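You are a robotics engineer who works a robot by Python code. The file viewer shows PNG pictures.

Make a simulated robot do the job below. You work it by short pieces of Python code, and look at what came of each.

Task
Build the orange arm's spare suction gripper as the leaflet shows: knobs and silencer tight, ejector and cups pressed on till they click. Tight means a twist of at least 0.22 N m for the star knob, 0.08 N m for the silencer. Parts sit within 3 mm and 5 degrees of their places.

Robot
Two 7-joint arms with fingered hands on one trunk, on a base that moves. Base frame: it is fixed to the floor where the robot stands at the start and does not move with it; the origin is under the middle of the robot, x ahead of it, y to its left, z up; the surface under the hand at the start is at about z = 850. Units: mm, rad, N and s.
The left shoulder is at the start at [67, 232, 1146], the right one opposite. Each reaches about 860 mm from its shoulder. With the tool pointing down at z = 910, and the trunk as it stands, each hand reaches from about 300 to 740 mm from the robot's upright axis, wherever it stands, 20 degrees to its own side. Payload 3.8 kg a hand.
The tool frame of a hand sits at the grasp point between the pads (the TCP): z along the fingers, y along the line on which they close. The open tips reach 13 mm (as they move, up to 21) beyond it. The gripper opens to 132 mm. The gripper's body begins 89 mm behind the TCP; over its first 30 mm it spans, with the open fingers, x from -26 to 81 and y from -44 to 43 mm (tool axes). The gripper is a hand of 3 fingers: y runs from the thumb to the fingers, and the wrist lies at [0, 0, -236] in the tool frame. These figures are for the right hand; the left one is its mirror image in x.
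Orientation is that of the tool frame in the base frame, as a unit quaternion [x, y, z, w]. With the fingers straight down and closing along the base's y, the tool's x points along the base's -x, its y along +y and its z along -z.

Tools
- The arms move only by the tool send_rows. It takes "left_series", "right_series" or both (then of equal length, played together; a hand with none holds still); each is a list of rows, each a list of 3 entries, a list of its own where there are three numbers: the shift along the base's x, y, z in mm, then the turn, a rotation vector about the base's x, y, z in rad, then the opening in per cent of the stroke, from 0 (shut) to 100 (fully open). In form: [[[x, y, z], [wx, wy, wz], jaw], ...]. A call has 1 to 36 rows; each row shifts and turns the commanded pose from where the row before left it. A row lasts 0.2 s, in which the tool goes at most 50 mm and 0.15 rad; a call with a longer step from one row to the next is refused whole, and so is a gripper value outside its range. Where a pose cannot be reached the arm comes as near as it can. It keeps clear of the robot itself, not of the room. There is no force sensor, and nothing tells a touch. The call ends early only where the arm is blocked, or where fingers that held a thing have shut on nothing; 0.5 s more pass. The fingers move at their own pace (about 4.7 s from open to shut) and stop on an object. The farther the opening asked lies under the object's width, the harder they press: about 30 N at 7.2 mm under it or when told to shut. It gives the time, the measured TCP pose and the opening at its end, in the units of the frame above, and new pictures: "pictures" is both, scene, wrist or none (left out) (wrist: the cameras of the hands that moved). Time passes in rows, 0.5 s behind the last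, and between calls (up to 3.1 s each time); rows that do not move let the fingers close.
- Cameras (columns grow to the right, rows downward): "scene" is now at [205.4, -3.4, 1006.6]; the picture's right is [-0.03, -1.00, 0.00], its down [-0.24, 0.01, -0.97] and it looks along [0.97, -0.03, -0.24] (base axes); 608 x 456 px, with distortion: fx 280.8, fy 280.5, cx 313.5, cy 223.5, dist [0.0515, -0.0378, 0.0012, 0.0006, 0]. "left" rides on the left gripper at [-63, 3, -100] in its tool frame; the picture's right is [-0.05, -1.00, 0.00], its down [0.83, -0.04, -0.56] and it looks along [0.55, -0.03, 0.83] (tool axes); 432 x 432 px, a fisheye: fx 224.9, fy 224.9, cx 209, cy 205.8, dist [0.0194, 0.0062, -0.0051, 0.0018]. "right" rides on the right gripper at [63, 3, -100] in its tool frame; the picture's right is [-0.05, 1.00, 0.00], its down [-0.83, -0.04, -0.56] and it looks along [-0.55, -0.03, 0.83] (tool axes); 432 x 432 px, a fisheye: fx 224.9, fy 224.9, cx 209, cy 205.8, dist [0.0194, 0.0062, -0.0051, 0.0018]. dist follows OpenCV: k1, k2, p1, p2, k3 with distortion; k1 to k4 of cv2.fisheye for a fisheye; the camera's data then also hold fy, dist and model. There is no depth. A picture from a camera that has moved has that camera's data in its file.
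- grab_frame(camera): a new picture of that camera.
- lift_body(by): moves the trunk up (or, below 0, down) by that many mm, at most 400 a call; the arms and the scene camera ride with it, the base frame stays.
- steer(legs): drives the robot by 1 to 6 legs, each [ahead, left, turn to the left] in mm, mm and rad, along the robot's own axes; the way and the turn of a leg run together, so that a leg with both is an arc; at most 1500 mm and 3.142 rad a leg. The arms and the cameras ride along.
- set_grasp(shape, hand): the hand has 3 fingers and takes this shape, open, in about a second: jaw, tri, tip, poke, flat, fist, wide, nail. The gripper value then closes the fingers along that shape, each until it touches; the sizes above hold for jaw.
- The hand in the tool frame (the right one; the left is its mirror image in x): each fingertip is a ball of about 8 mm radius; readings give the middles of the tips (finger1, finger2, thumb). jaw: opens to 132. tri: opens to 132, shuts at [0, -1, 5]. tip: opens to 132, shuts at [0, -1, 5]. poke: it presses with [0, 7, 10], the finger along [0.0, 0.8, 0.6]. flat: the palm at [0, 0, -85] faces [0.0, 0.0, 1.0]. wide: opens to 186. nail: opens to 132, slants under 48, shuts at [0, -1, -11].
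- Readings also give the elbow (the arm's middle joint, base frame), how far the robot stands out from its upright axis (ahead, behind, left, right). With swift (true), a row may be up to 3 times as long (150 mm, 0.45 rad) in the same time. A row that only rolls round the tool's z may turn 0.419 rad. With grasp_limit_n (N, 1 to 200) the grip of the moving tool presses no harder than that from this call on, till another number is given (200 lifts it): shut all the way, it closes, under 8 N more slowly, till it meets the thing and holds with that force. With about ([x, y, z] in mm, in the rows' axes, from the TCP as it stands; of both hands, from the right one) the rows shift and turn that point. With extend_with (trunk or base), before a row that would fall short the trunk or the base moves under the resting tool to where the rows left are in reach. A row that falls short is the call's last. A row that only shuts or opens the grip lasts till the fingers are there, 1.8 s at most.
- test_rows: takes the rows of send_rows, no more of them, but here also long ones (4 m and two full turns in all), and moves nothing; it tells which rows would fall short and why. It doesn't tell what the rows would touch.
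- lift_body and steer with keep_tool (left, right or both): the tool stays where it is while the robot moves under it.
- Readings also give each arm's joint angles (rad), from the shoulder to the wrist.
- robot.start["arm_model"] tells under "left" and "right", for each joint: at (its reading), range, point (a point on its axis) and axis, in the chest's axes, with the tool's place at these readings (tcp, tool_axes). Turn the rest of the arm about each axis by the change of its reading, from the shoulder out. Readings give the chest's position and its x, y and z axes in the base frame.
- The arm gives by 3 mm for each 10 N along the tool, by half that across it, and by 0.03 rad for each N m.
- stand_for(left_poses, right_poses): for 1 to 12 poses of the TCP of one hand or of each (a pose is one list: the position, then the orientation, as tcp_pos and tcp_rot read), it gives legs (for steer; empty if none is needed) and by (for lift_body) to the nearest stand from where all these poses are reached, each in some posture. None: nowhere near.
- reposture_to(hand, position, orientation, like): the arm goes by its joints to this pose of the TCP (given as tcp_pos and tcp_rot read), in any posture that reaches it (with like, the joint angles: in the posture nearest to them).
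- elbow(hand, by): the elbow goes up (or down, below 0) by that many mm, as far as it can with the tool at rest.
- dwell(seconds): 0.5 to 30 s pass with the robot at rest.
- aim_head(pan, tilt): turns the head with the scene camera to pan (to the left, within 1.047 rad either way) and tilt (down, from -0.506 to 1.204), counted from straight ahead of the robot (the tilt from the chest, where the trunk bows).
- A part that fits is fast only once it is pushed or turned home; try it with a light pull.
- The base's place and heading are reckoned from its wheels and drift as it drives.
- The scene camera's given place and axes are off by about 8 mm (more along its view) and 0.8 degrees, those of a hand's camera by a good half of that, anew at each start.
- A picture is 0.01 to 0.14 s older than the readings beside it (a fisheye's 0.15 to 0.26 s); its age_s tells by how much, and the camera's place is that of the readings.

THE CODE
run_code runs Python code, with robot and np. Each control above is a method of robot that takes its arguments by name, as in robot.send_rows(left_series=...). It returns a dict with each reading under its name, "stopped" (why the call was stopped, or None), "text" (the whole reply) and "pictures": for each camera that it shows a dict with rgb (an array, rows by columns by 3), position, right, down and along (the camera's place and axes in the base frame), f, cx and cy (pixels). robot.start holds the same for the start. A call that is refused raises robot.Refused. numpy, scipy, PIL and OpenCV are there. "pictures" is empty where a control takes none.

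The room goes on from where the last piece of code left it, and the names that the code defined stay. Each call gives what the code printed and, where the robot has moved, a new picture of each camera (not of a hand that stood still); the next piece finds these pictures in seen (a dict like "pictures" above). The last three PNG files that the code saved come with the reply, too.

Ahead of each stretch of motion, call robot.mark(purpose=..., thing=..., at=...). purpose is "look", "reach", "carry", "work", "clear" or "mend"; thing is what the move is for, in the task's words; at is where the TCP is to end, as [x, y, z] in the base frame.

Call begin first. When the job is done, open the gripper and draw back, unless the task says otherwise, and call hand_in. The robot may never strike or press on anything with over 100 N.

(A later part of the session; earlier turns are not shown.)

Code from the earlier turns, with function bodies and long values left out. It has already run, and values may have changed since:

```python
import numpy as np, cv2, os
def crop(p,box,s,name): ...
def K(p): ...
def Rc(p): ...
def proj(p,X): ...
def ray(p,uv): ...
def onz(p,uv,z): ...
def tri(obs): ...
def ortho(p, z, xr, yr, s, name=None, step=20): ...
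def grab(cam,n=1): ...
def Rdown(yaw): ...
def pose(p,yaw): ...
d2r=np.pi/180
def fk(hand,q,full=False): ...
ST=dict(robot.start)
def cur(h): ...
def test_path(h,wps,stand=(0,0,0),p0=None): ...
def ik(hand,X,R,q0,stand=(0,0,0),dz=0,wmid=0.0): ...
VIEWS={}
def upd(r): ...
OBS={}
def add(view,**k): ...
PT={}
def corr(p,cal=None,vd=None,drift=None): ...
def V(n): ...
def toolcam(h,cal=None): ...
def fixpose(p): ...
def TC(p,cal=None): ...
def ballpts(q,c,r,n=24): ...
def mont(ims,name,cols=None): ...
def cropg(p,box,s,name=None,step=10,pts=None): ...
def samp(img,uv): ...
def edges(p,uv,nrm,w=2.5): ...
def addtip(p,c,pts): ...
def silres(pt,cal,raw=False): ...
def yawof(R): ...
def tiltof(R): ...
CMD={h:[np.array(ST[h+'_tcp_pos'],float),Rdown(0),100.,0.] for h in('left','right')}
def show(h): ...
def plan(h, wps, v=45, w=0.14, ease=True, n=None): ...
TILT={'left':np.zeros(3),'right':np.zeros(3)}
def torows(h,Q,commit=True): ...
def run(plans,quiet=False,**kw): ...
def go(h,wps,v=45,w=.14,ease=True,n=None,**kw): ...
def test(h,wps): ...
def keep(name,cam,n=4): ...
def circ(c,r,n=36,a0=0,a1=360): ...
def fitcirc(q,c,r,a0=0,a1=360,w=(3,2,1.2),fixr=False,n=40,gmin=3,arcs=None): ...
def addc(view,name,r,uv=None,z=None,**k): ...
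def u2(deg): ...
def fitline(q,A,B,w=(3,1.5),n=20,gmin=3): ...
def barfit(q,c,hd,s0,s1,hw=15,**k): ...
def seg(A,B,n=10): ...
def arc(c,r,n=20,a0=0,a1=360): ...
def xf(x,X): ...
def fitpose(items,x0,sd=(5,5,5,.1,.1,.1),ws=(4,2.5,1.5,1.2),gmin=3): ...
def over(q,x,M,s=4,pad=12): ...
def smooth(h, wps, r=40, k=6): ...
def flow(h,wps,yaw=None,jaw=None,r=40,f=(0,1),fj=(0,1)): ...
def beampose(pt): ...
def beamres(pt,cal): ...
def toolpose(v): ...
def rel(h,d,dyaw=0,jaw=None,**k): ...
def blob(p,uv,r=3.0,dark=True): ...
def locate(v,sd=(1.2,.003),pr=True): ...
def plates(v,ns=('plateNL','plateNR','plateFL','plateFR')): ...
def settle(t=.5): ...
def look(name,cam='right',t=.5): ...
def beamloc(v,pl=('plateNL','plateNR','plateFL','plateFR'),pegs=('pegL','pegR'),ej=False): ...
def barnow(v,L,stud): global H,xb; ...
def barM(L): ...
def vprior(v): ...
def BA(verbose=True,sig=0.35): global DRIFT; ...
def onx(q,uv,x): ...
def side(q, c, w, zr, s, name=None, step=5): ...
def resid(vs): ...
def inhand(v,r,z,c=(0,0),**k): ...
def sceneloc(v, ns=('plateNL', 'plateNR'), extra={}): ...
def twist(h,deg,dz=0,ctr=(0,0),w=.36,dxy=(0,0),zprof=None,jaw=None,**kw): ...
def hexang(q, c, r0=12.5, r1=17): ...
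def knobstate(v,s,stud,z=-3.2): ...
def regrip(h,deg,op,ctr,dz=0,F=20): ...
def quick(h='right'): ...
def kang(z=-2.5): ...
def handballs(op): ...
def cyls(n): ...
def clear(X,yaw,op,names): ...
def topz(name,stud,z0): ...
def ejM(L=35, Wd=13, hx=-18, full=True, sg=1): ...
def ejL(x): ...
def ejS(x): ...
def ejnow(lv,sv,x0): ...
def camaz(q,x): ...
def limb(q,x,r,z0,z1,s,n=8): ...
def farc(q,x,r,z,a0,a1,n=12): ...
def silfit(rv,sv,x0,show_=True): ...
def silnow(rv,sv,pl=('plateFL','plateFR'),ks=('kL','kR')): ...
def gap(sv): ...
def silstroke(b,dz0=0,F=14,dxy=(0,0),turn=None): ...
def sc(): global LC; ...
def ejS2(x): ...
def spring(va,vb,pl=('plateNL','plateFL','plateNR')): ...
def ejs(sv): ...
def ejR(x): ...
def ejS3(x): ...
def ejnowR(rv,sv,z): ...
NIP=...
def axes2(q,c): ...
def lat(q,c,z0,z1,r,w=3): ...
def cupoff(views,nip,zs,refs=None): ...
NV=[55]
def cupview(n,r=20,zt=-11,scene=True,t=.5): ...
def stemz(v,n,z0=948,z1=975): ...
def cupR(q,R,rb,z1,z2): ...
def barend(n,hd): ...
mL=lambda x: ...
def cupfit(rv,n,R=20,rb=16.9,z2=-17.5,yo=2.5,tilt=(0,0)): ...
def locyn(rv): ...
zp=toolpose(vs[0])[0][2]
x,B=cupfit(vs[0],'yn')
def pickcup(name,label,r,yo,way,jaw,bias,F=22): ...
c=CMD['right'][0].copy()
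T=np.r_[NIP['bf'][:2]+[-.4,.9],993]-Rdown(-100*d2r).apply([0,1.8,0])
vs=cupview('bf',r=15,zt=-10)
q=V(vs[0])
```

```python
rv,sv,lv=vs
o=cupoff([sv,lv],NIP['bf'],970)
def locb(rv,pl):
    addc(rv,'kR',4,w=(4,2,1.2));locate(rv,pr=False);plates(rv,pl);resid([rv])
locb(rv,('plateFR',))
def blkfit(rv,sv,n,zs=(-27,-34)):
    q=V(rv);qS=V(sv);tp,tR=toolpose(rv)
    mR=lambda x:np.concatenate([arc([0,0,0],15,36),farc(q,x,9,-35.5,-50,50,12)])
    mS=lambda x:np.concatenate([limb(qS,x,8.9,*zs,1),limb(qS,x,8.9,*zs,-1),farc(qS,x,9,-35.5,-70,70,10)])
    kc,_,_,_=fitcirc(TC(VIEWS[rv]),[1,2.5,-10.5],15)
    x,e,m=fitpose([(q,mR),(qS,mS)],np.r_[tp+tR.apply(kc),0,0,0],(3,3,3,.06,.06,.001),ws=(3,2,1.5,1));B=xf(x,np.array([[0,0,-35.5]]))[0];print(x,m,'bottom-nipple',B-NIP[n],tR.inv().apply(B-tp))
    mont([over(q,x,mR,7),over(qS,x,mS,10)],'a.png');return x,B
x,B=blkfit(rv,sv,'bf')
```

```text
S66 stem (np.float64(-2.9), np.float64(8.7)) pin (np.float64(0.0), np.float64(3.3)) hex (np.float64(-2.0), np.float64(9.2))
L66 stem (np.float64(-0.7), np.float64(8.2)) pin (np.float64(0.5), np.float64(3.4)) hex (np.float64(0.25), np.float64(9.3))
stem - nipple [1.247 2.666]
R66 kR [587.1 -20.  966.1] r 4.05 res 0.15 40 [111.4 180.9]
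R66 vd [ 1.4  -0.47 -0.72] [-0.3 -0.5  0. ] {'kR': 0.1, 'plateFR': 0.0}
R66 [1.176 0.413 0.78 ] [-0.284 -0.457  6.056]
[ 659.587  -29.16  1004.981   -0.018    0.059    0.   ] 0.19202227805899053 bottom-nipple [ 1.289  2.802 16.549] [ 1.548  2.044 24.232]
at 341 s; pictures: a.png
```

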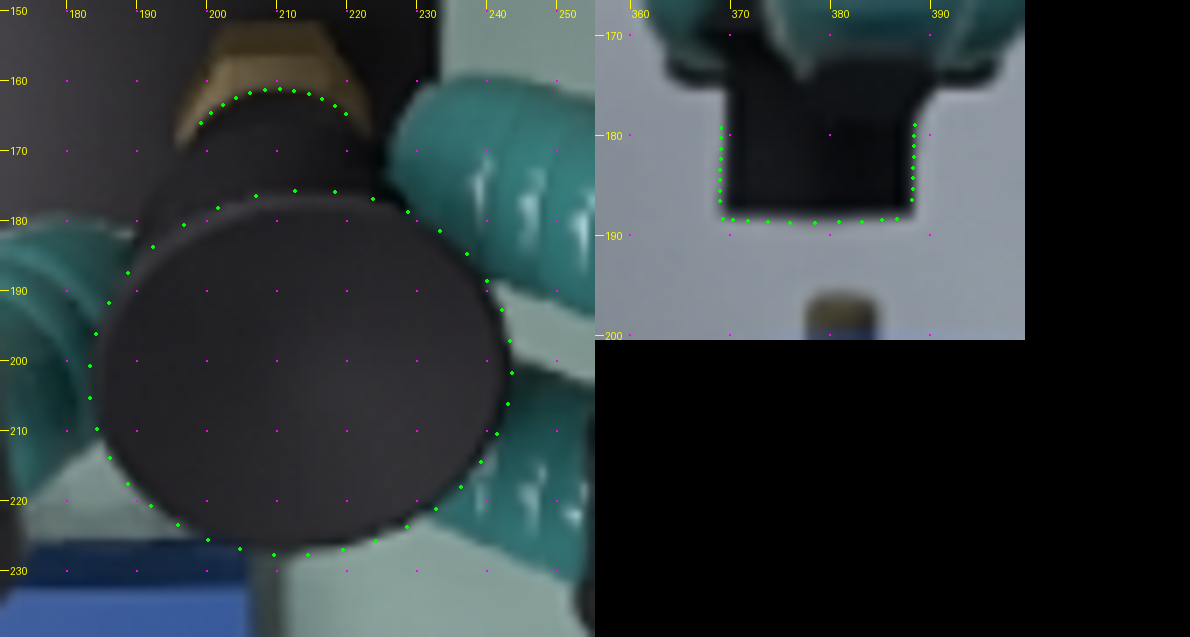

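```python
def setcup(n,x,B,k=.92):
    c=CMD['right'][0].copy();w=-k*np.r_[x[3:5],0];TILT['right']=TILT['right']+w
    d=NIP[n]-B-np.cross(w,[0,0,-24.2]);dz=959.7-B[2]
    go('right',[(c+[d[0],d[1],dz+4.5],None,None)],v=4,n=3,quiet=True)
    rel('right',[0,0,-4.5],v=2.5)
setcup('bf',x,B)
vs=cupview('bf',r=15,zt=-10);locb(vs[0],('plateFR',));x,B=blkfit(vs[0],vs[1],'bf')
assert B[2]<960.8
robot.mark(purpose='work',thing='black cup',at=[654,-33,977])
c=CMD['right'][0].copy();d=.6*(NIP['bf']-B)
go('right',[(c+[d[0],d[1],-2],None,None),(c+[d[0],d[1],952.8-B[2]-6.3],None,None)],v=2.5,grasp_limit_n=28)
vs=cupview('bf',r=15,zt=-11,t=0);locb(vs[0],('plateFR',));zp=toolpose(vs[0])[0][2];print(zp)
def lipfit(rv,n,R=15):
    q=V(rv);tp,tR=toolpose(rv);kc,_,_,_=fitcirc(TC(VIEWS[rv]),[.5,2.5,-11],R,w=(4,2,1.2));uv=proj(TC(VIEWS[rv]),kc)[0];r=ray(q,uv)[0]
    t=((NIP[n]-q['position'])[:2]@r[:2])/(r[:2]@r[:2]);X=q['position']+t*r;print('lip',X);return X
lipfit(vs[0],'bf')
```

```text
right t 343.2 stop None pos [650.1 -35.2 984.4] cmd [651.4 -34.6 983.2] dp [-1.3 -0.6  1.2] drot(mrad) [-0.1  0.4  3.2] yaw -100.0 w 18.4
   tips [[12.2, 19.3, 5.2], [-11.6, 15.0, 3.7], [0.0, -14.7, 3.4]] q [2.386, 0.995, -1.794, 1.881, 1.976, -1.246, 1.415] base [188.4, 50.8, -0.003] chest [215.5, 51.6, 1122.2]
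S67 7 [ 0.354 -0.304  0.104 -0.     0.001  0.001] 0.15573115884305366
R67 in hand [  1.47   3.66 -10.  ] r 15.13 res 0.08 world [653.4  -34.63 994.61]
dp [-1.322 -0.71   1.249] cam dp [-1.448 -1.601  2.311] [[12.2, 19.3, 5.2], [-11.6, 15.0, 3.7], [0.0, -14.7, 3.4]]
R67 kR [587.1 -20.4 966.1] r 3.96 res 0.08 40 [105.  184.2]
R67 vd [ 1.41 -0.04 -0.74] [1.1 0.3 0.8] {'kR': 0.2, 'plateFR': 0.2}
R67 [ 0.086 -0.747  0.505] [-0.517 -0.545  3.965]
[655.197 -33.723 995.347   0.011  -0.008   0.   ] 0.19799152705809311 bottom-nipple [-0.708 -0.729  6.85 ] [ 2.049  2.357 24.018]
right t 345.4 stop None pos [652.2 -33.8 975.3] cmd [651.8 -34.2 969.8] dp [0.4 0.4 5.5] drot(mrad) [-0.3 -2.4  4.5] yaw -100.0 w 19.0
   tips [[12.2, 19.3, 5.2], [-11.6, 15.0, 3.7], [0.0, -14.7, 3.4]] q [2.37, 0.988, -1.798, 1.883, 1.955, -1.23, 1.424] base [188.4, 50.8, -0.003] chest [214.1, 52.2, 1122.9]
S68 7 [ 0.249 -0.281 -0.018  0.     0.     0.001] 0.25799215846166135
R68 in hand [  1.61   3.48 -11.  ] r 14.98 res 0.13 world [655.27 -32.99 986.51]
dp [0.353 0.352 5.5  ] cam dp [-0.834 -1.22   7.472] [[12.2, 19.3, 5.2], [-11.6, 15.0, 3.7], [0.0, -14.7, 3.4]]
R68 kR [588.8 -19.6 966.1] r 3.93 res 0.13 40 [ 99.8 192. ]
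R68 vd [ 0.16 -0.6  -0.13] [0.4 0.5 0.7] {'kR': 0.1, 'plateFR': 0.1}
R68 [ 0.513 -0.246  5.365] [ 0.09  -1.924  5.157]
975.1653520450017
lip [655.899 -32.567 987.549]
at 345 s; pictures: scene, right, a.png, b.png
```

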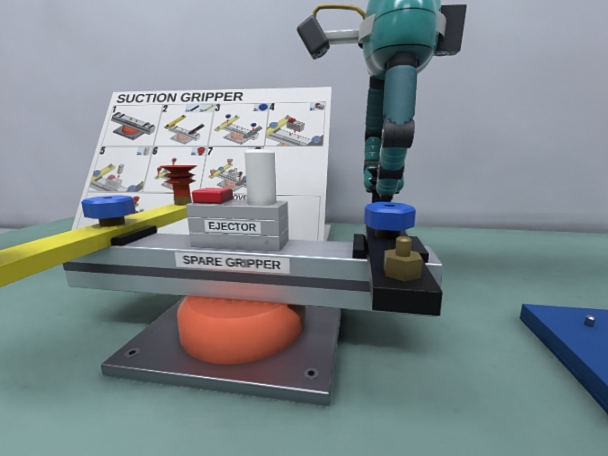

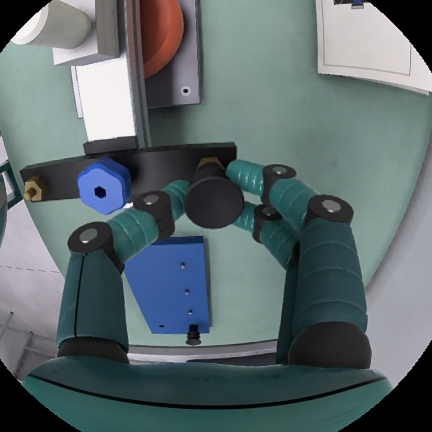

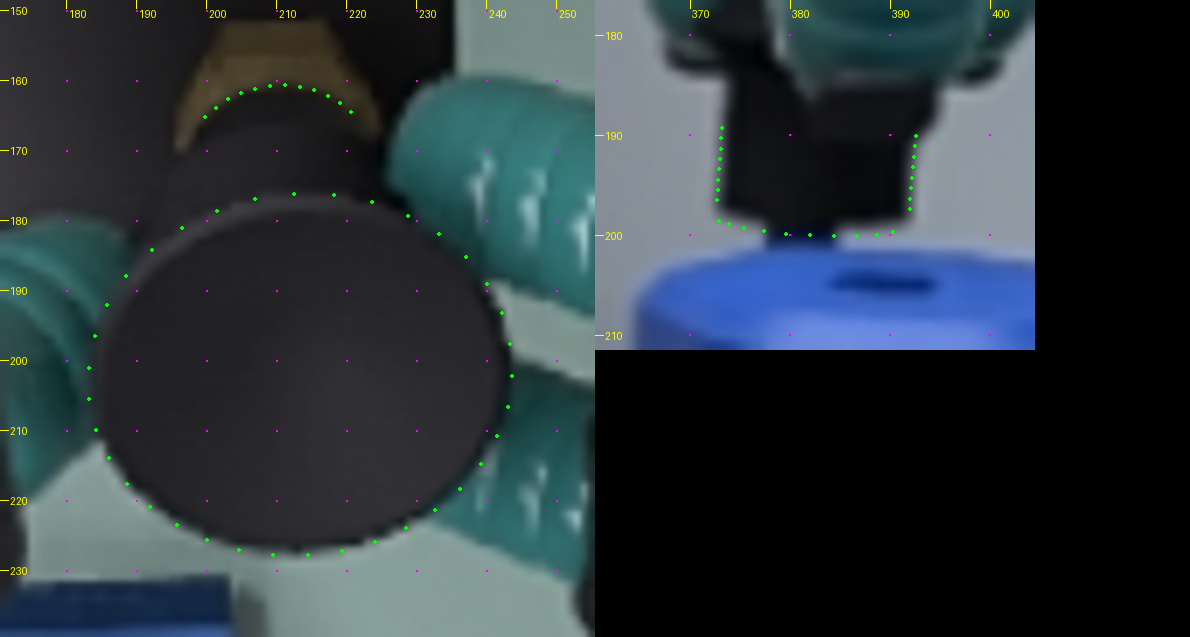

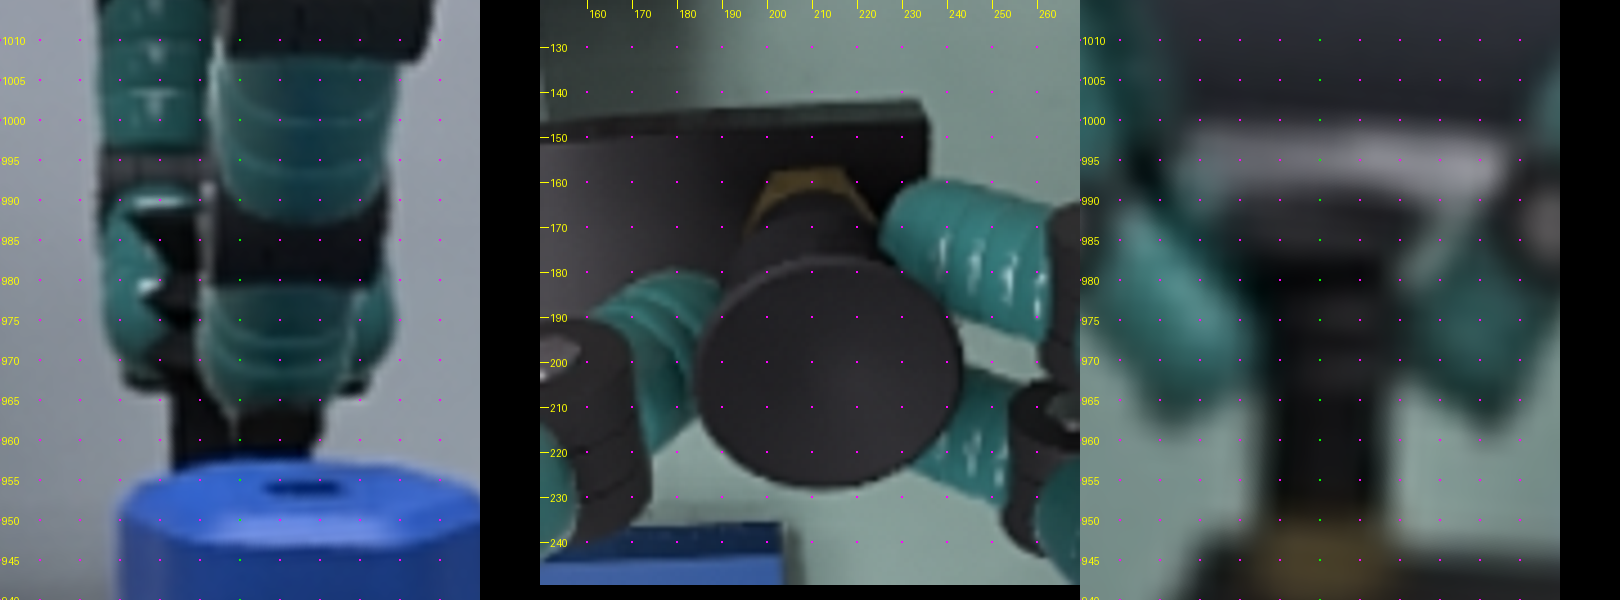

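```python
import inspect
c=CMD['right'][0].copy(); print(c,zp,CMD['right'][2],CMD['right'][3])
robot.mark(purpose='work',thing='black cup (light pull check)',at=[float(c[0]),float(c[1]),float(zp+2.6)])
go('right',[([c[0],c[1],zp+2.6],None,None)],v=3.5)
vs=cupview('bf',r=15,zt=-11);locb(vs[0],('plateFR',));print(lipfit(vs[0],'bf'))
```

```text
[651.847 -34.152 969.8  ] 975.1653520450017 0.0 -1.7453292519943295
right t 346.6 stop None pos [650.5 -34.5 976.3] cmd [651.8 -34.2 977.8] dp [-1.3 -0.3 -1.5] drot(mrad) [-1.6 -0.9  3.1] yaw -100.0 w 18.7
   tips [[12.2, 19.3, 5.2], [-11.6, 15.0, 3.7], [0.0, -14.7, 3.4]] q [2.372, 0.991, -1.794, 1.887, 1.96, -1.236, 1.424] base [188.4, 50.9, -0.003] chest [214.8, 52.0, 1121.7]
S69 7 [ 0.543 -0.212  0.033 -0.     0.001  0.001] 0.6392975615694922
R69 in hand [  1.93   3.21 -11.  ] r 14.97 res 0.18 world [653.37 -33.32 987.39]
dp [-1.347 -0.348 -1.565] cam dp [-0.973 -0.538 -1.004] [[12.2, 19.3, 5.2], [-11.6, 15.0, 3.7], [0.0, -14.7, 3.4]]
R69 kR [587.2 -20.  966.1] r 3.91 res 0.13 40 [100.3 190.9]
R69 vd [ 1.57 -0.18 -0.36] [1.8 0.4 1.2] {'kR': 0.2, 'plateFR': 0.2}
R69 [ 0.224 -0.532 -1.923] [ 0.214 -0.409  4.38 ]
lip [655.852 -32.562 987.735]
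[655.852 -32.562 987.735]
at 347 s; pictures: scene, b.png
```

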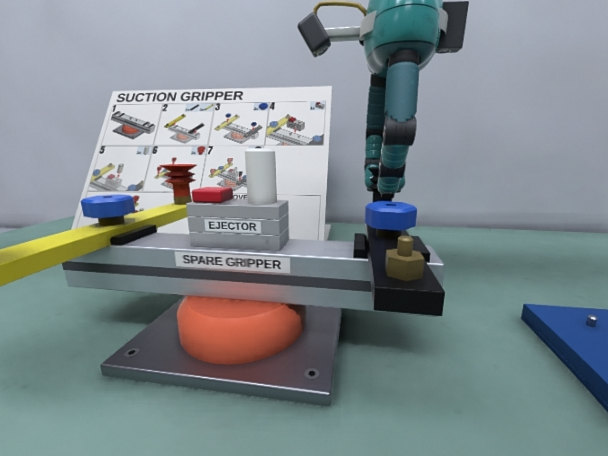

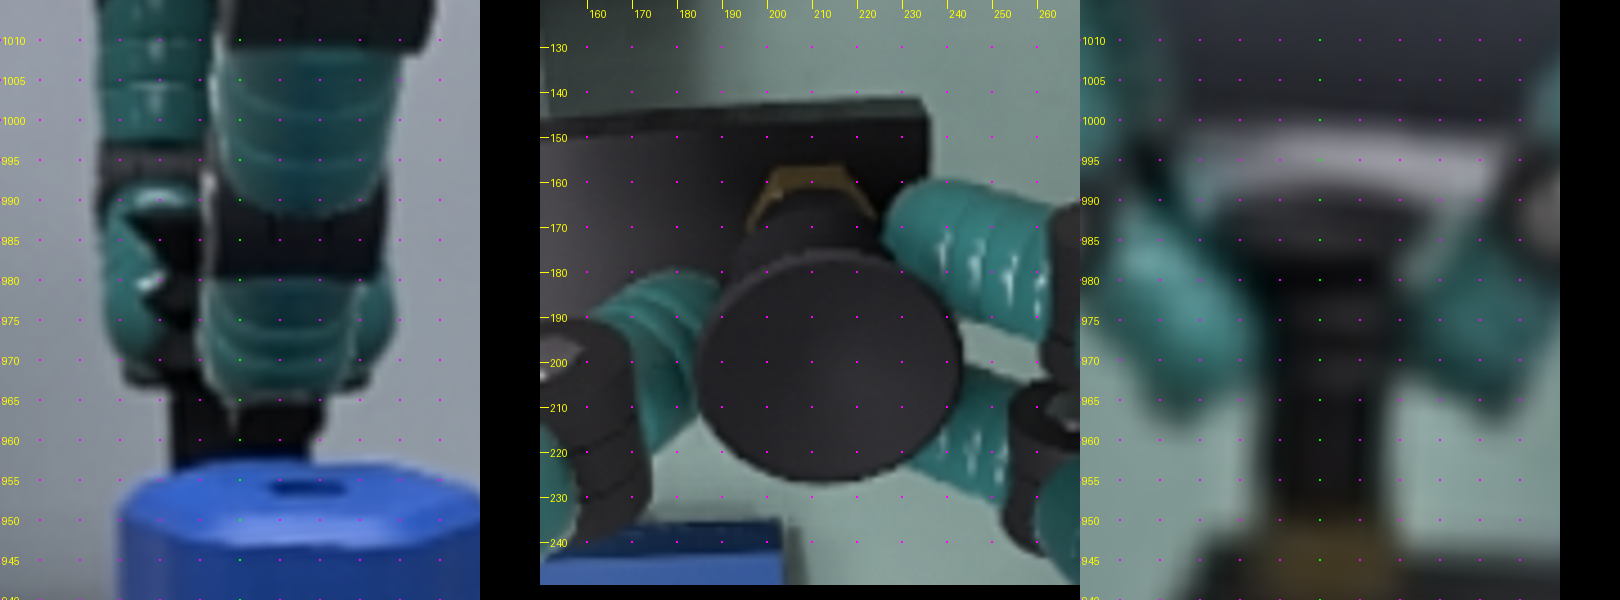

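```python
c=CMD['right'][0].copy()
robot.mark(purpose='clear',thing='black cup',at=(c+[0,0,0]).tolist())
go('right',[(None,None,36)],ease=False)
print(ST['right_fingertips'])
```

```text
right t 348.6 stop None pos [650.1 -35.6 978. ] cmd [651.8 -34.2 977.8] dp [-1.7 -1.4  0.2] drot(mrad) [-1.5 -0.9  1.6] yaw -100.0 w 48.3
   tips [[12.7, 32.2, 4.3], [-12.2, 30.7, 5.2], [0.5, -32.7, 3.8]] q [2.375, 0.995, -1.792, 1.888, 1.96, -1.237, 1.424] base [188.4, 50.8, -0.003] chest [215.0, 52.6, 1122.1]
[[12.7, 32.2, 4.3], [-12.2, 30.7, 5.2], [0.5, -32.7, 3.8]]
at 349 s; pictures: scene, right
```

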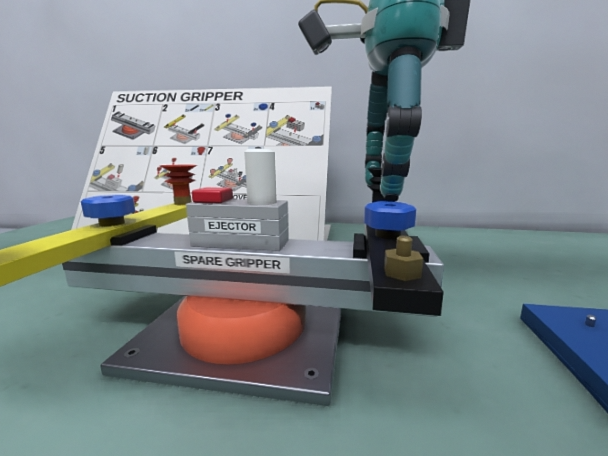

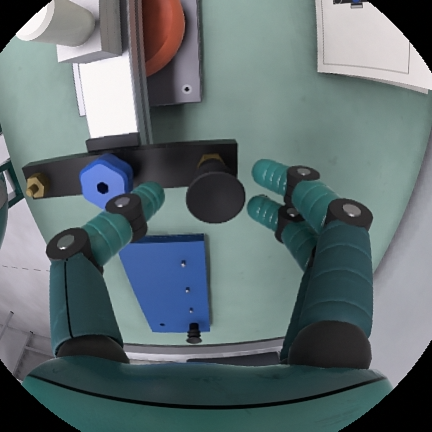

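```python
c=CMD['right'][0].copy()
pickcup('blk2','black cup',15,1.8,[c+[0,0,50],[565,-330,1005]],34,(-1.5,1.8))
```

```text
right t 351.6 stop None pos [ 548.6 -363.9  893.2] cmd [ 550.4 -363.   891.8] dp [-1.8 -0.9  1.4] drot(mrad) [ 5.4 -3.3  3.2] yaw -100.0 w 45.6
   tips [[12.4, 30.3, 5.0], [-12.9, 29.8, 4.4], [0.5, -32.7, 3.8]] q [2.133, 1.96, -1.967, 2.171, 1.689, -1.264, 0.744] base [188.4, 50.8, -0.003] chest [214.7, 52.5, 1122.7]
R70 in hand [  0.73   3.94 -10.  ] r 14.73 res 0.06 world [ 552.78 -363.71  903.71]
Traceback (most recent call last):
  File "code106", line 2, in <module>
    pickcup('blk2','black cup',15,1.8,[c+[0,0,50],[565,-330,1005]],34,(-1.5,1.8))
    ~~~~~~~^^^^^^^^^^^^^^^^^^^^^^^^^^^^^^^^^^^^^^^^^^^^^^^^^^^^^^^^^^^^^^^^^^^^^^
  File "code100", line 7, in pickcup
    assert np.hypot(kc[0],kc[1]-yo)<1.6
           ^^^^^^^^^^^^^^^^^^^^^^^^^^^^
AssertionError
at 352 s; pictures: scene, right
```

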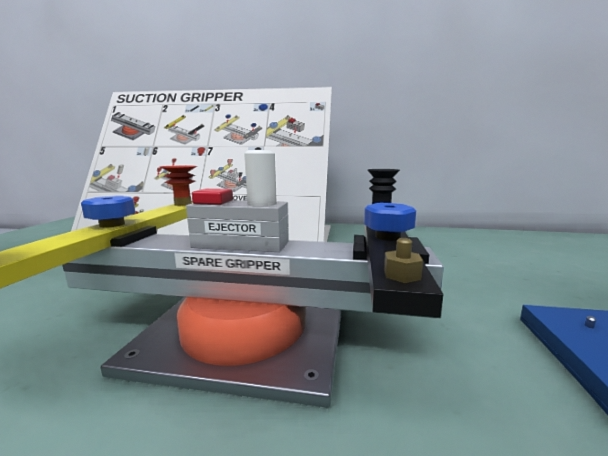

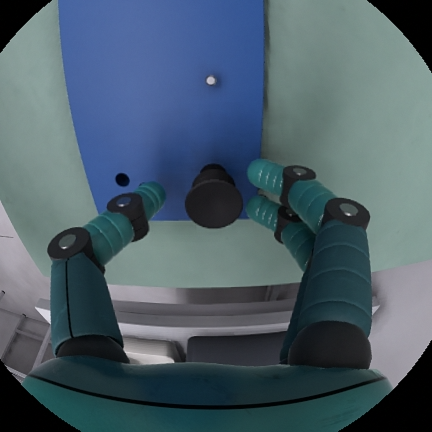

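```python
d=Rdown(-100*d2r).apply([-0.3,2.3,0])+[0,0,-1.0]
c=CMD['right'][0].copy()
robot.mark(purpose='reach',thing='black cup',at=(c+d).tolist())
go('right',[(c+d,None,27)],v=3,n=2)
i=NV[0];NV[0]+=1;look('R%d'%i);kc,W_=inhand('R%d'%i,15,-10.,(0,1.8),w=(4,2,1.2))
assert np.hypot(kc[0],kc[1]-1.8)<1.6
go('right',[(None,None,0)],ease=False,grasp_limit_n=22)
i=NV[0];NV[0]+=1;look('R%d'%i);kc,W_=inhand('R%d'%i,15,-10.,(0,1.8),w=(4,2,1.2))
```

```text
right t 353.0 stop None pos [ 551.6 -364.3  890.7] cmd [ 552.7 -363.7  890.8] dp [-1.1 -0.6 -0.1] drot(mrad) [ 5.4 -3.3  3.2] yaw -100.0 w 35.7
   tips [[12.1, 25.4, 5.4], [-12.1, 24.6, 5.4], [0.1, -24.5, 4.2]] q [2.128, 1.955, -1.969, 2.162, 1.689, -1.255, 0.74] base [188.4, 50.8, -0.003] chest [214.8, 52.5, 1122.7]
R71 in hand [  0.12   1.79 -10.  ] r 15.0 res 0.07 world [ 553.37 -364.55  900.8 ]
right t 355.2 stop None pos [ 551.7 -364.2  890.2] cmd [ 552.7 -363.7  890.8] dp [-1.  -0.5 -0.6] drot(mrad) [ 6.9 -2.   4.7] yaw -100.0 w 17.8
   tips [[11.6, 16.1, 4.9], [-12.9, 16.9, 5.5], [-0.1, -17.3, 4.1]] q [2.126, 1.953, -1.97, 2.164, 1.688, -1.253, 0.74] base [188.4, 50.8, -0.003] chest [214.9, 52.5, 1122.7]
R72 in hand [ -0.87   1.87 -10.  ] r 15.21 res 0.08 world [ 553.38 -365.44  900.2 ]
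at 356 s; pictures: scene, right
```

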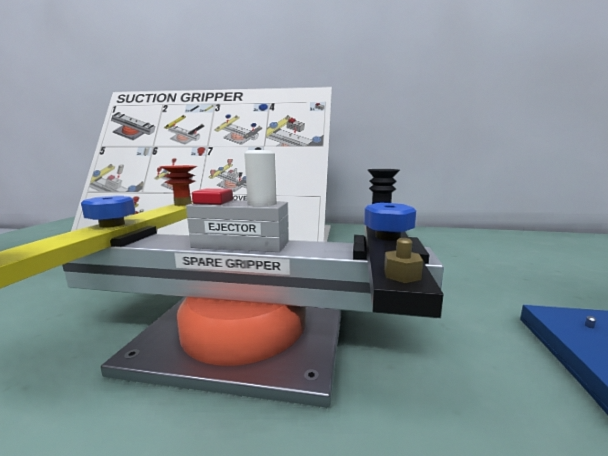

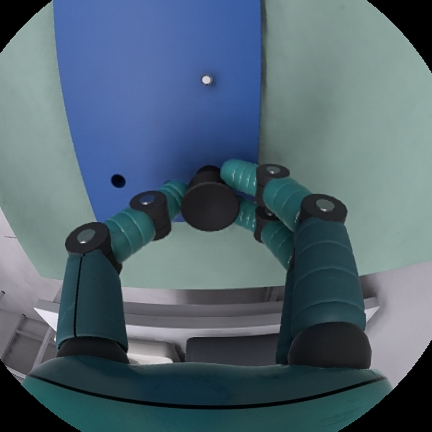

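```python
c=CMD['right'][0].copy()
T=np.r_[NIP['bn'][:2]+[-.4,.9],993]-Rdown(-100*d2r).apply([0,1.8,0])
wps=flow('right',[c+[0,0,75],T+[5,-65,22],T+[0,0,15],T],r=35)
print(T); print(test('right',wps))
```

```text
[520.027  -7.187 993.   ]
every row is in reach
right fingertips at the last pose, as now bent (base frame): [[538.0, 2.0, 988.0], [534.0, -22.0, 988.0], [503.0, -4.0, 989.0]]
None
at 356 s; pictures: scene
```

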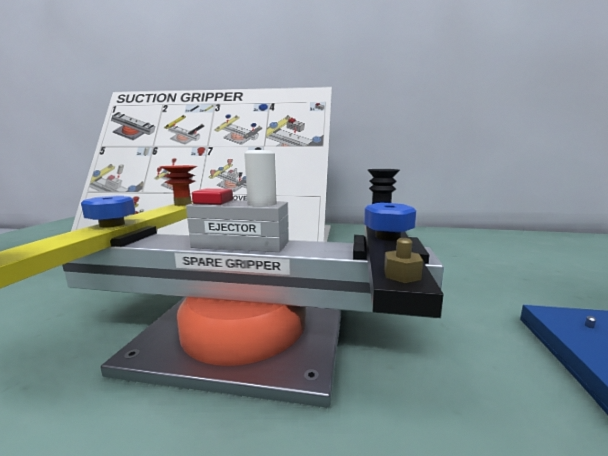

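```python
robot.mark(purpose='carry',thing='black cup',at=[float(T[0]),float(T[1]),984.])
go('right',wps)
vs=cupview('bn',r=15,zt=-11)
```

```text
right t 358.6 stop None pos [521.2  -6.5 991. ] cmd [520.   -7.2 993. ] dp [ 1.2  0.7 -2. ] drot(mrad) [-4.3 -1.   0.4] yaw -100.0 w 17.0
   tips [[11.6, 16.1, 4.9], [-12.9, 16.9, 5.5], [-0.1, -17.3, 4.1]] q [2.522, 0.974, -1.745, 2.229, 2.061, -1.185, 1.763] base [188.4, 50.8, -0.003] chest [214.3, 51.1, 1122.5]
S73 7 [ 0.366 -0.253  0.132 -0.     0.001  0.001] 0.19747047742635004
R73 in hand [ -0.25   1.89 -11.  ] r 15.06 res 0.1 world [ 522.91   -7.26 1002.1 ]
dp [ 1.073  0.487 -1.9  ] cam dp [ 0.109 -0.88   1.376] [[11.6, 16.1, 4.9], [-12.9, 16.9, 5.5], [-0.1, -17.3, 4.1]]
at 359 s; pictures: scene, right, b.png
```

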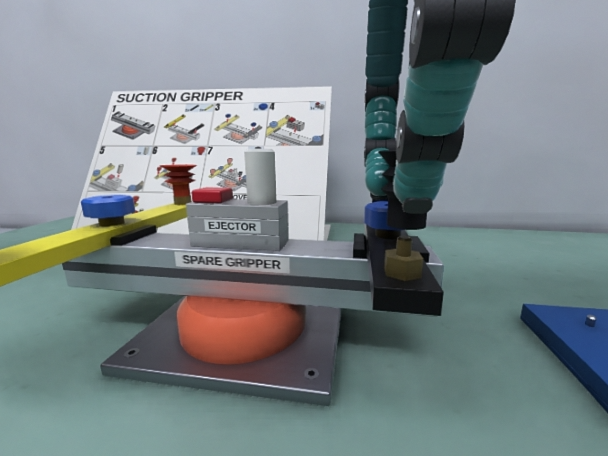

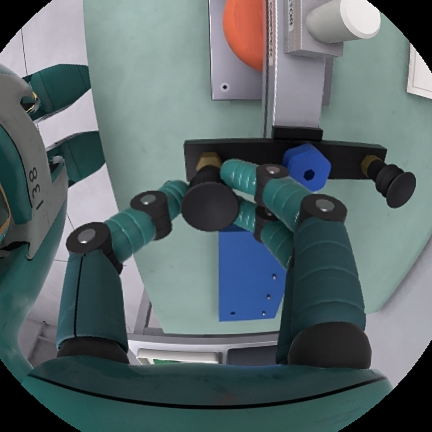

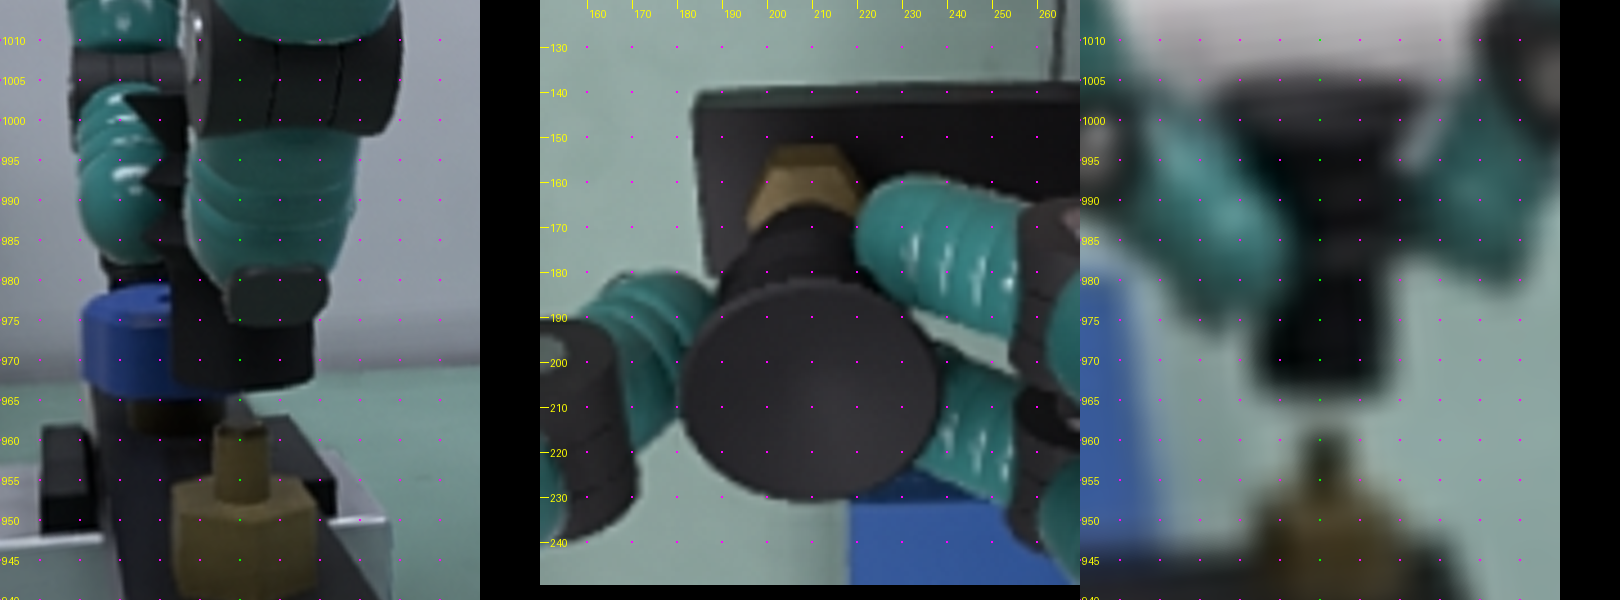

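```python
try:
    o=cupoff([vs[1],vs[2]],NIP['bn'],971); print(o)
except Exception as e: print('cupoff',e)
locb(vs[0],('plateNR',))
x,B=blkfit(vs[0],vs[1],'bn')
```

```text
S73 stem (np.float64(0.25), np.float64(8.9)) pin (np.float64(-0.15), np.float64(3.4)) hex (np.float64(0.5), np.float64(9.1))
L73 stem (np.float64(0.6), np.float64(8.5)) pin (np.float64(0.8), np.float64(3.0)) hex (np.float64(0.75), np.float64(9.1))
stem - nipple [ 0.076 -0.454]
[ 0.076 -0.454]
R73 kR [588.5 -18.7 966.1] r 4.04 res 0.13 40 [308.8 174.6]
R73 vd [ 0.18 -0.99  0.8 ] [-0.1 -0.3 -0.4] {'kR': 0.1, 'plateNR': 0.0}
R73 [ 1.255 -0.507 -1.101] [-1.584 -1.564  2.803]
[ 523.209   -8.41  1002.706   -0.015    0.018    0.   ] 0.15775263259531808 bottom-nipple [ 0.364 -0.555 14.216] [-0.991  1.433 24.687]
at 359 s; pictures: a.png
```

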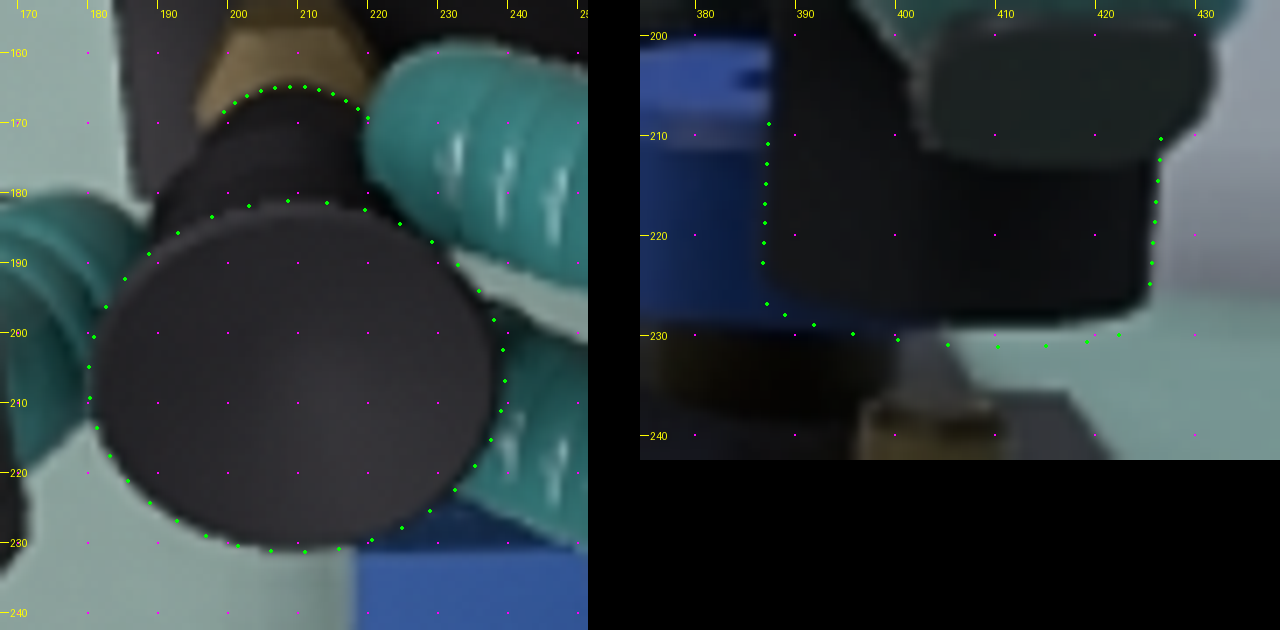

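```python
B[0]=NIP['bn'][0]+.2
c=CMD['right'][0].copy();w=-.9*np.r_[x[3:5],0];TILT['right']=TILT['right']+w
d=NIP['bn']-B-np.cross(w,[0,0,-24.5]);dz=959.3-B[2]
print(d,dz,TILT)
robot.mark(purpose='carry',thing='black cup',at=(c+[d[0],d[1],dz]).tolist())
go('right',[(c+[d[0],d[1],dz+4.8],None,None)],v=4,n=3,quiet=True)
rel('right',[0,0,-4.8],v=2.5)
vs=cupview('bn',r=15,zt=-11)
o=cupoff([vs[1],vs[2]],NIP['bn'],964)
locb(vs[0],('plateNR',))
x,B=blkfit(vs[0],vs[1],'bn')
```

```text
[ -0.601   0.217 -14.216] -7.916133894730137 {'left': array([0., 0., 0.]), 'right': array([ 0.014, -0.016,  0.   ])}
right t 360.9 stop None pos [519.   -6.8 985.2] cmd [519.4  -7.  985.1] dp [-0.4  0.2  0.1] drot(mrad) [ 1.6 -2.   0.4] yaw -100.0 w 17.0
   tips [[11.6, 16.1, 4.9], [-12.9, 16.9, 5.5], [-0.1, -17.3, 4.1]] q [2.517, 0.983, -1.751, 2.26, 2.021, -1.154, 1.791] base [188.4, 50.8, -0.003] chest [214.1, 51.2, 1122.5]
S74 7 [ 0.393 -0.203  0.12  -0.     0.001  0.001] 0.1497884767875064
R74 in hand [ -0.28   1.93 -11.  ] r 15.08 res 0.1 world [520.67  -7.66 996.22]
dp [-0.427  0.071  0.116] cam dp [ 0.365 -1.441  2.835] [[11.6, 16.1, 4.9], [-12.9, 16.9, 5.5], [-0.1, -17.3, 4.1]]
S74 stem (np.float64(0.55), np.float64(8.9)) pin (np.float64(-0.1), np.float64(3.5)) hex (np.float64(0.5), np.float64(9.1))
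L74 stem (np.float64(1.85), np.float64(8.2)) pin (np.float64(0.6), np.float64(3.0)) hex (np.float64(0.6), np.float64(8.9))
stem - nipple [-1.358 -0.194]
R74 kR [588.  -18.9 966.1] r 4.0 res 0.13 40 [313.2 178.2]
R74 vd [ 0.79 -0.88  0.55] [ 0.1 -1.1 -0.8] {'kR': 0.1, 'plateNR': 0.1}
R74 [ 0.367 -0.806  0.662] [ 0.393 -1.611  3.912]
[521.685  -8.334 997.176  -0.003   0.008  -0.   ] 0.29173273083157886 bottom-nipple [-0.785 -0.04   8.677] [-0.79   1.343 24.082]
at 361 s; pictures: scene, right, b.png, a.png
```

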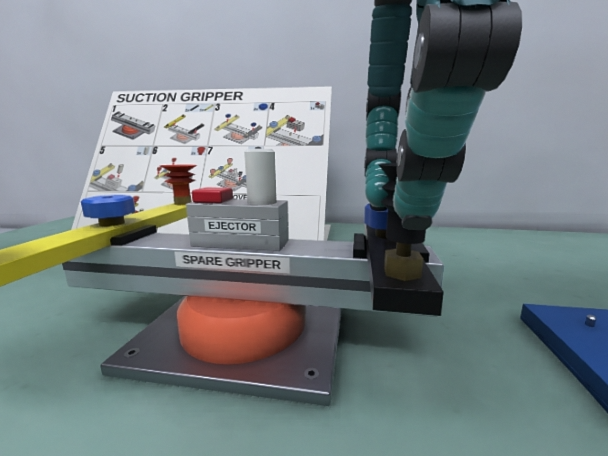

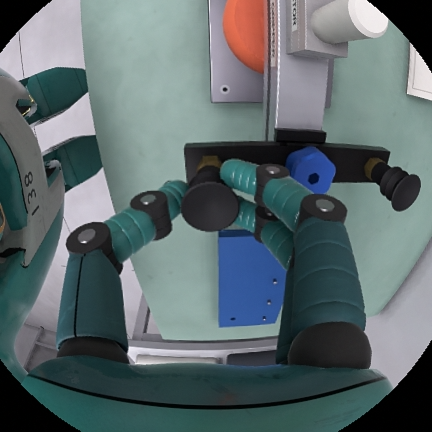

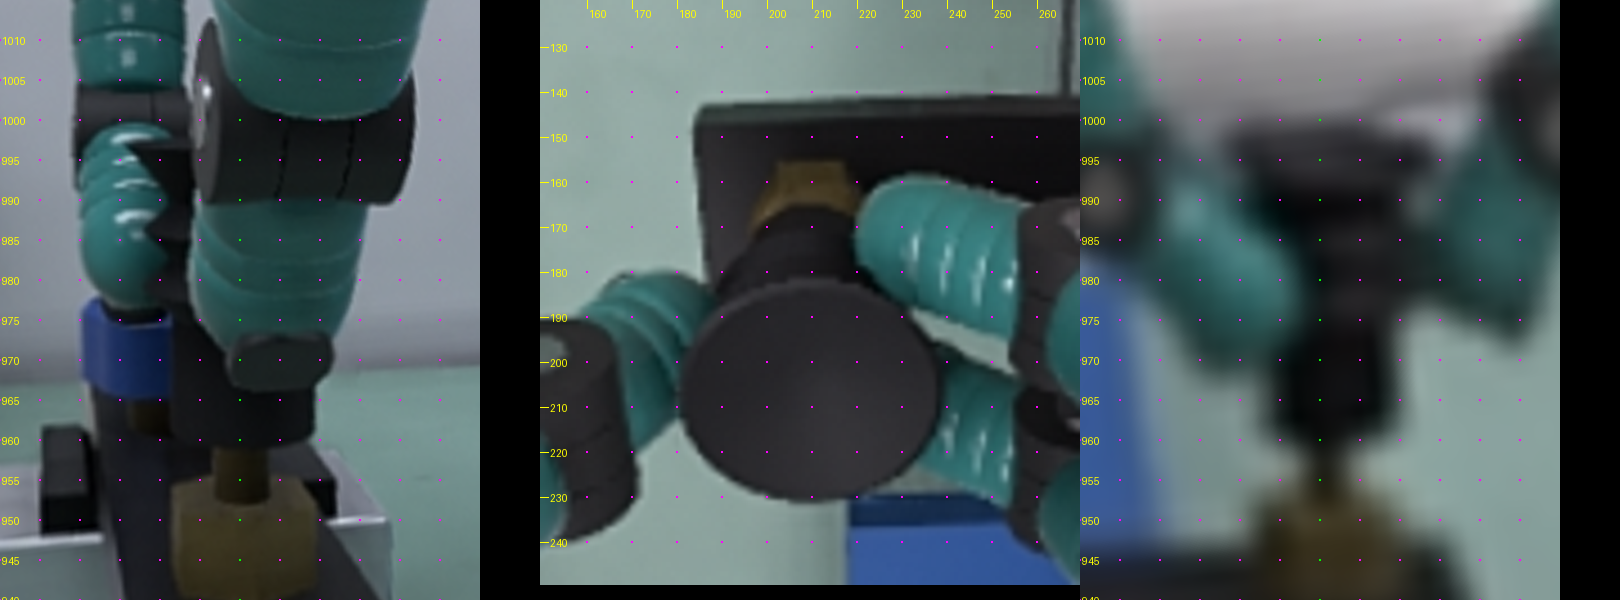

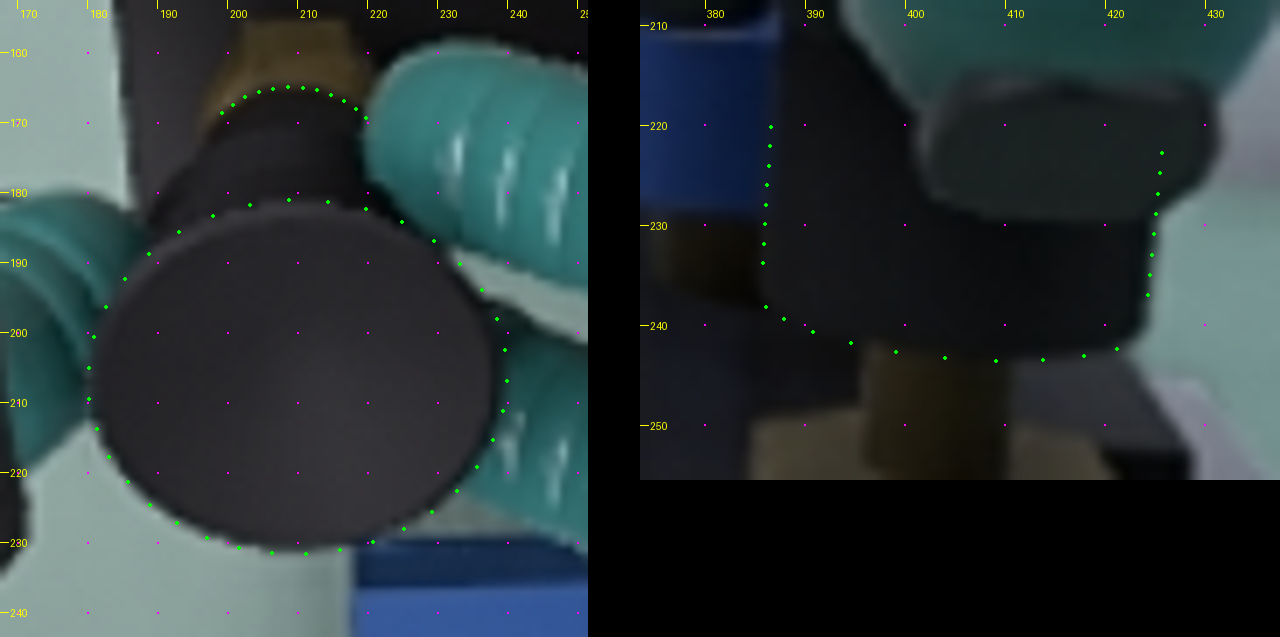

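```python
c=CMD['right'][0].copy()
robot.mark(purpose='carry',thing='black cup',at=(c+[1.0,0,-2.5]).tolist())
go('right',[(c+[1.0,0.05,-.3],None,None),(c+[1.0,0.05,-2.5],None,None)],v=1.3)
vs=cupview('bn',r=15,zt=-11)
o=cupoff([vs[1],vs[2]],NIP['bn'],962)
locb(vs[0],('plateNR',))
x,B=blkfit(vs[0],vs[1],'bn')
```

```text
right t 362.7 stop None pos [520.2  -8.4 983.1] cmd [520.4  -6.9 982.6] dp [-0.2 -1.5  0.5] drot(mrad) [ 0.1 -3.3  1.6] yaw -100.0 w 17.5
   tips [[11.6, 16.1, 4.9], [-12.9, 16.9, 5.5], [-0.1, -17.3, 4.1]] q [2.512, 0.979, -1.754, 2.262, 2.012, -1.148, 1.796] base [188.4, 50.8, -0.003] chest [214.1, 51.2, 1122.5]
S75 7 [ 0.319 -0.203  0.128 -0.     0.001  0.001] 0.1526594458898387
R75 in hand [ -0.29   1.82 -11.  ] r 15.08 res 0.08 world [521.74  -9.06 994.12]
dp [-0.227 -1.379  0.516] cam dp [-1.373 -0.539  1.137] [[11.6, 16.1, 4.9], [-12.9, 16.9, 5.5], [-0.1, -17.3, 4.1]]
S75 stem (np.float64(1.55), np.float64(9.5)) pin (np.float64(1.5), np.float64(4.0)) hex (np.float64(0.55), np.float64(9.1))
L75 stem (np.float64(1.6), np.float64(8.1)) pin (np.float64(0.65), np.float64(4.0)) hex (np.float64(0.8), np.float64(9.1))
stem - nipple [-0.908  0.28 ]
R75 kR [589.3 -20.9 966.1] r 4.08 res 0.13 40 [314.6 180.2]
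R75 vd [-0.13  0.45 -0.35] [0.1 0.1 0.1] {'kR': 0.0, 'plateNR': 0.0}
R75 [-0.352 -0.929  0.17 ] [ 1.708 -1.973  3.322]
[521.684  -8.458 994.003  -0.002  -0.011  -0.   ] 0.24217701439564088 bottom-nipple [-0.132 -0.143  5.506] [-0.791  1.71  24.266]
at 363 s; pictures: scene, right, b.png, a.png
```

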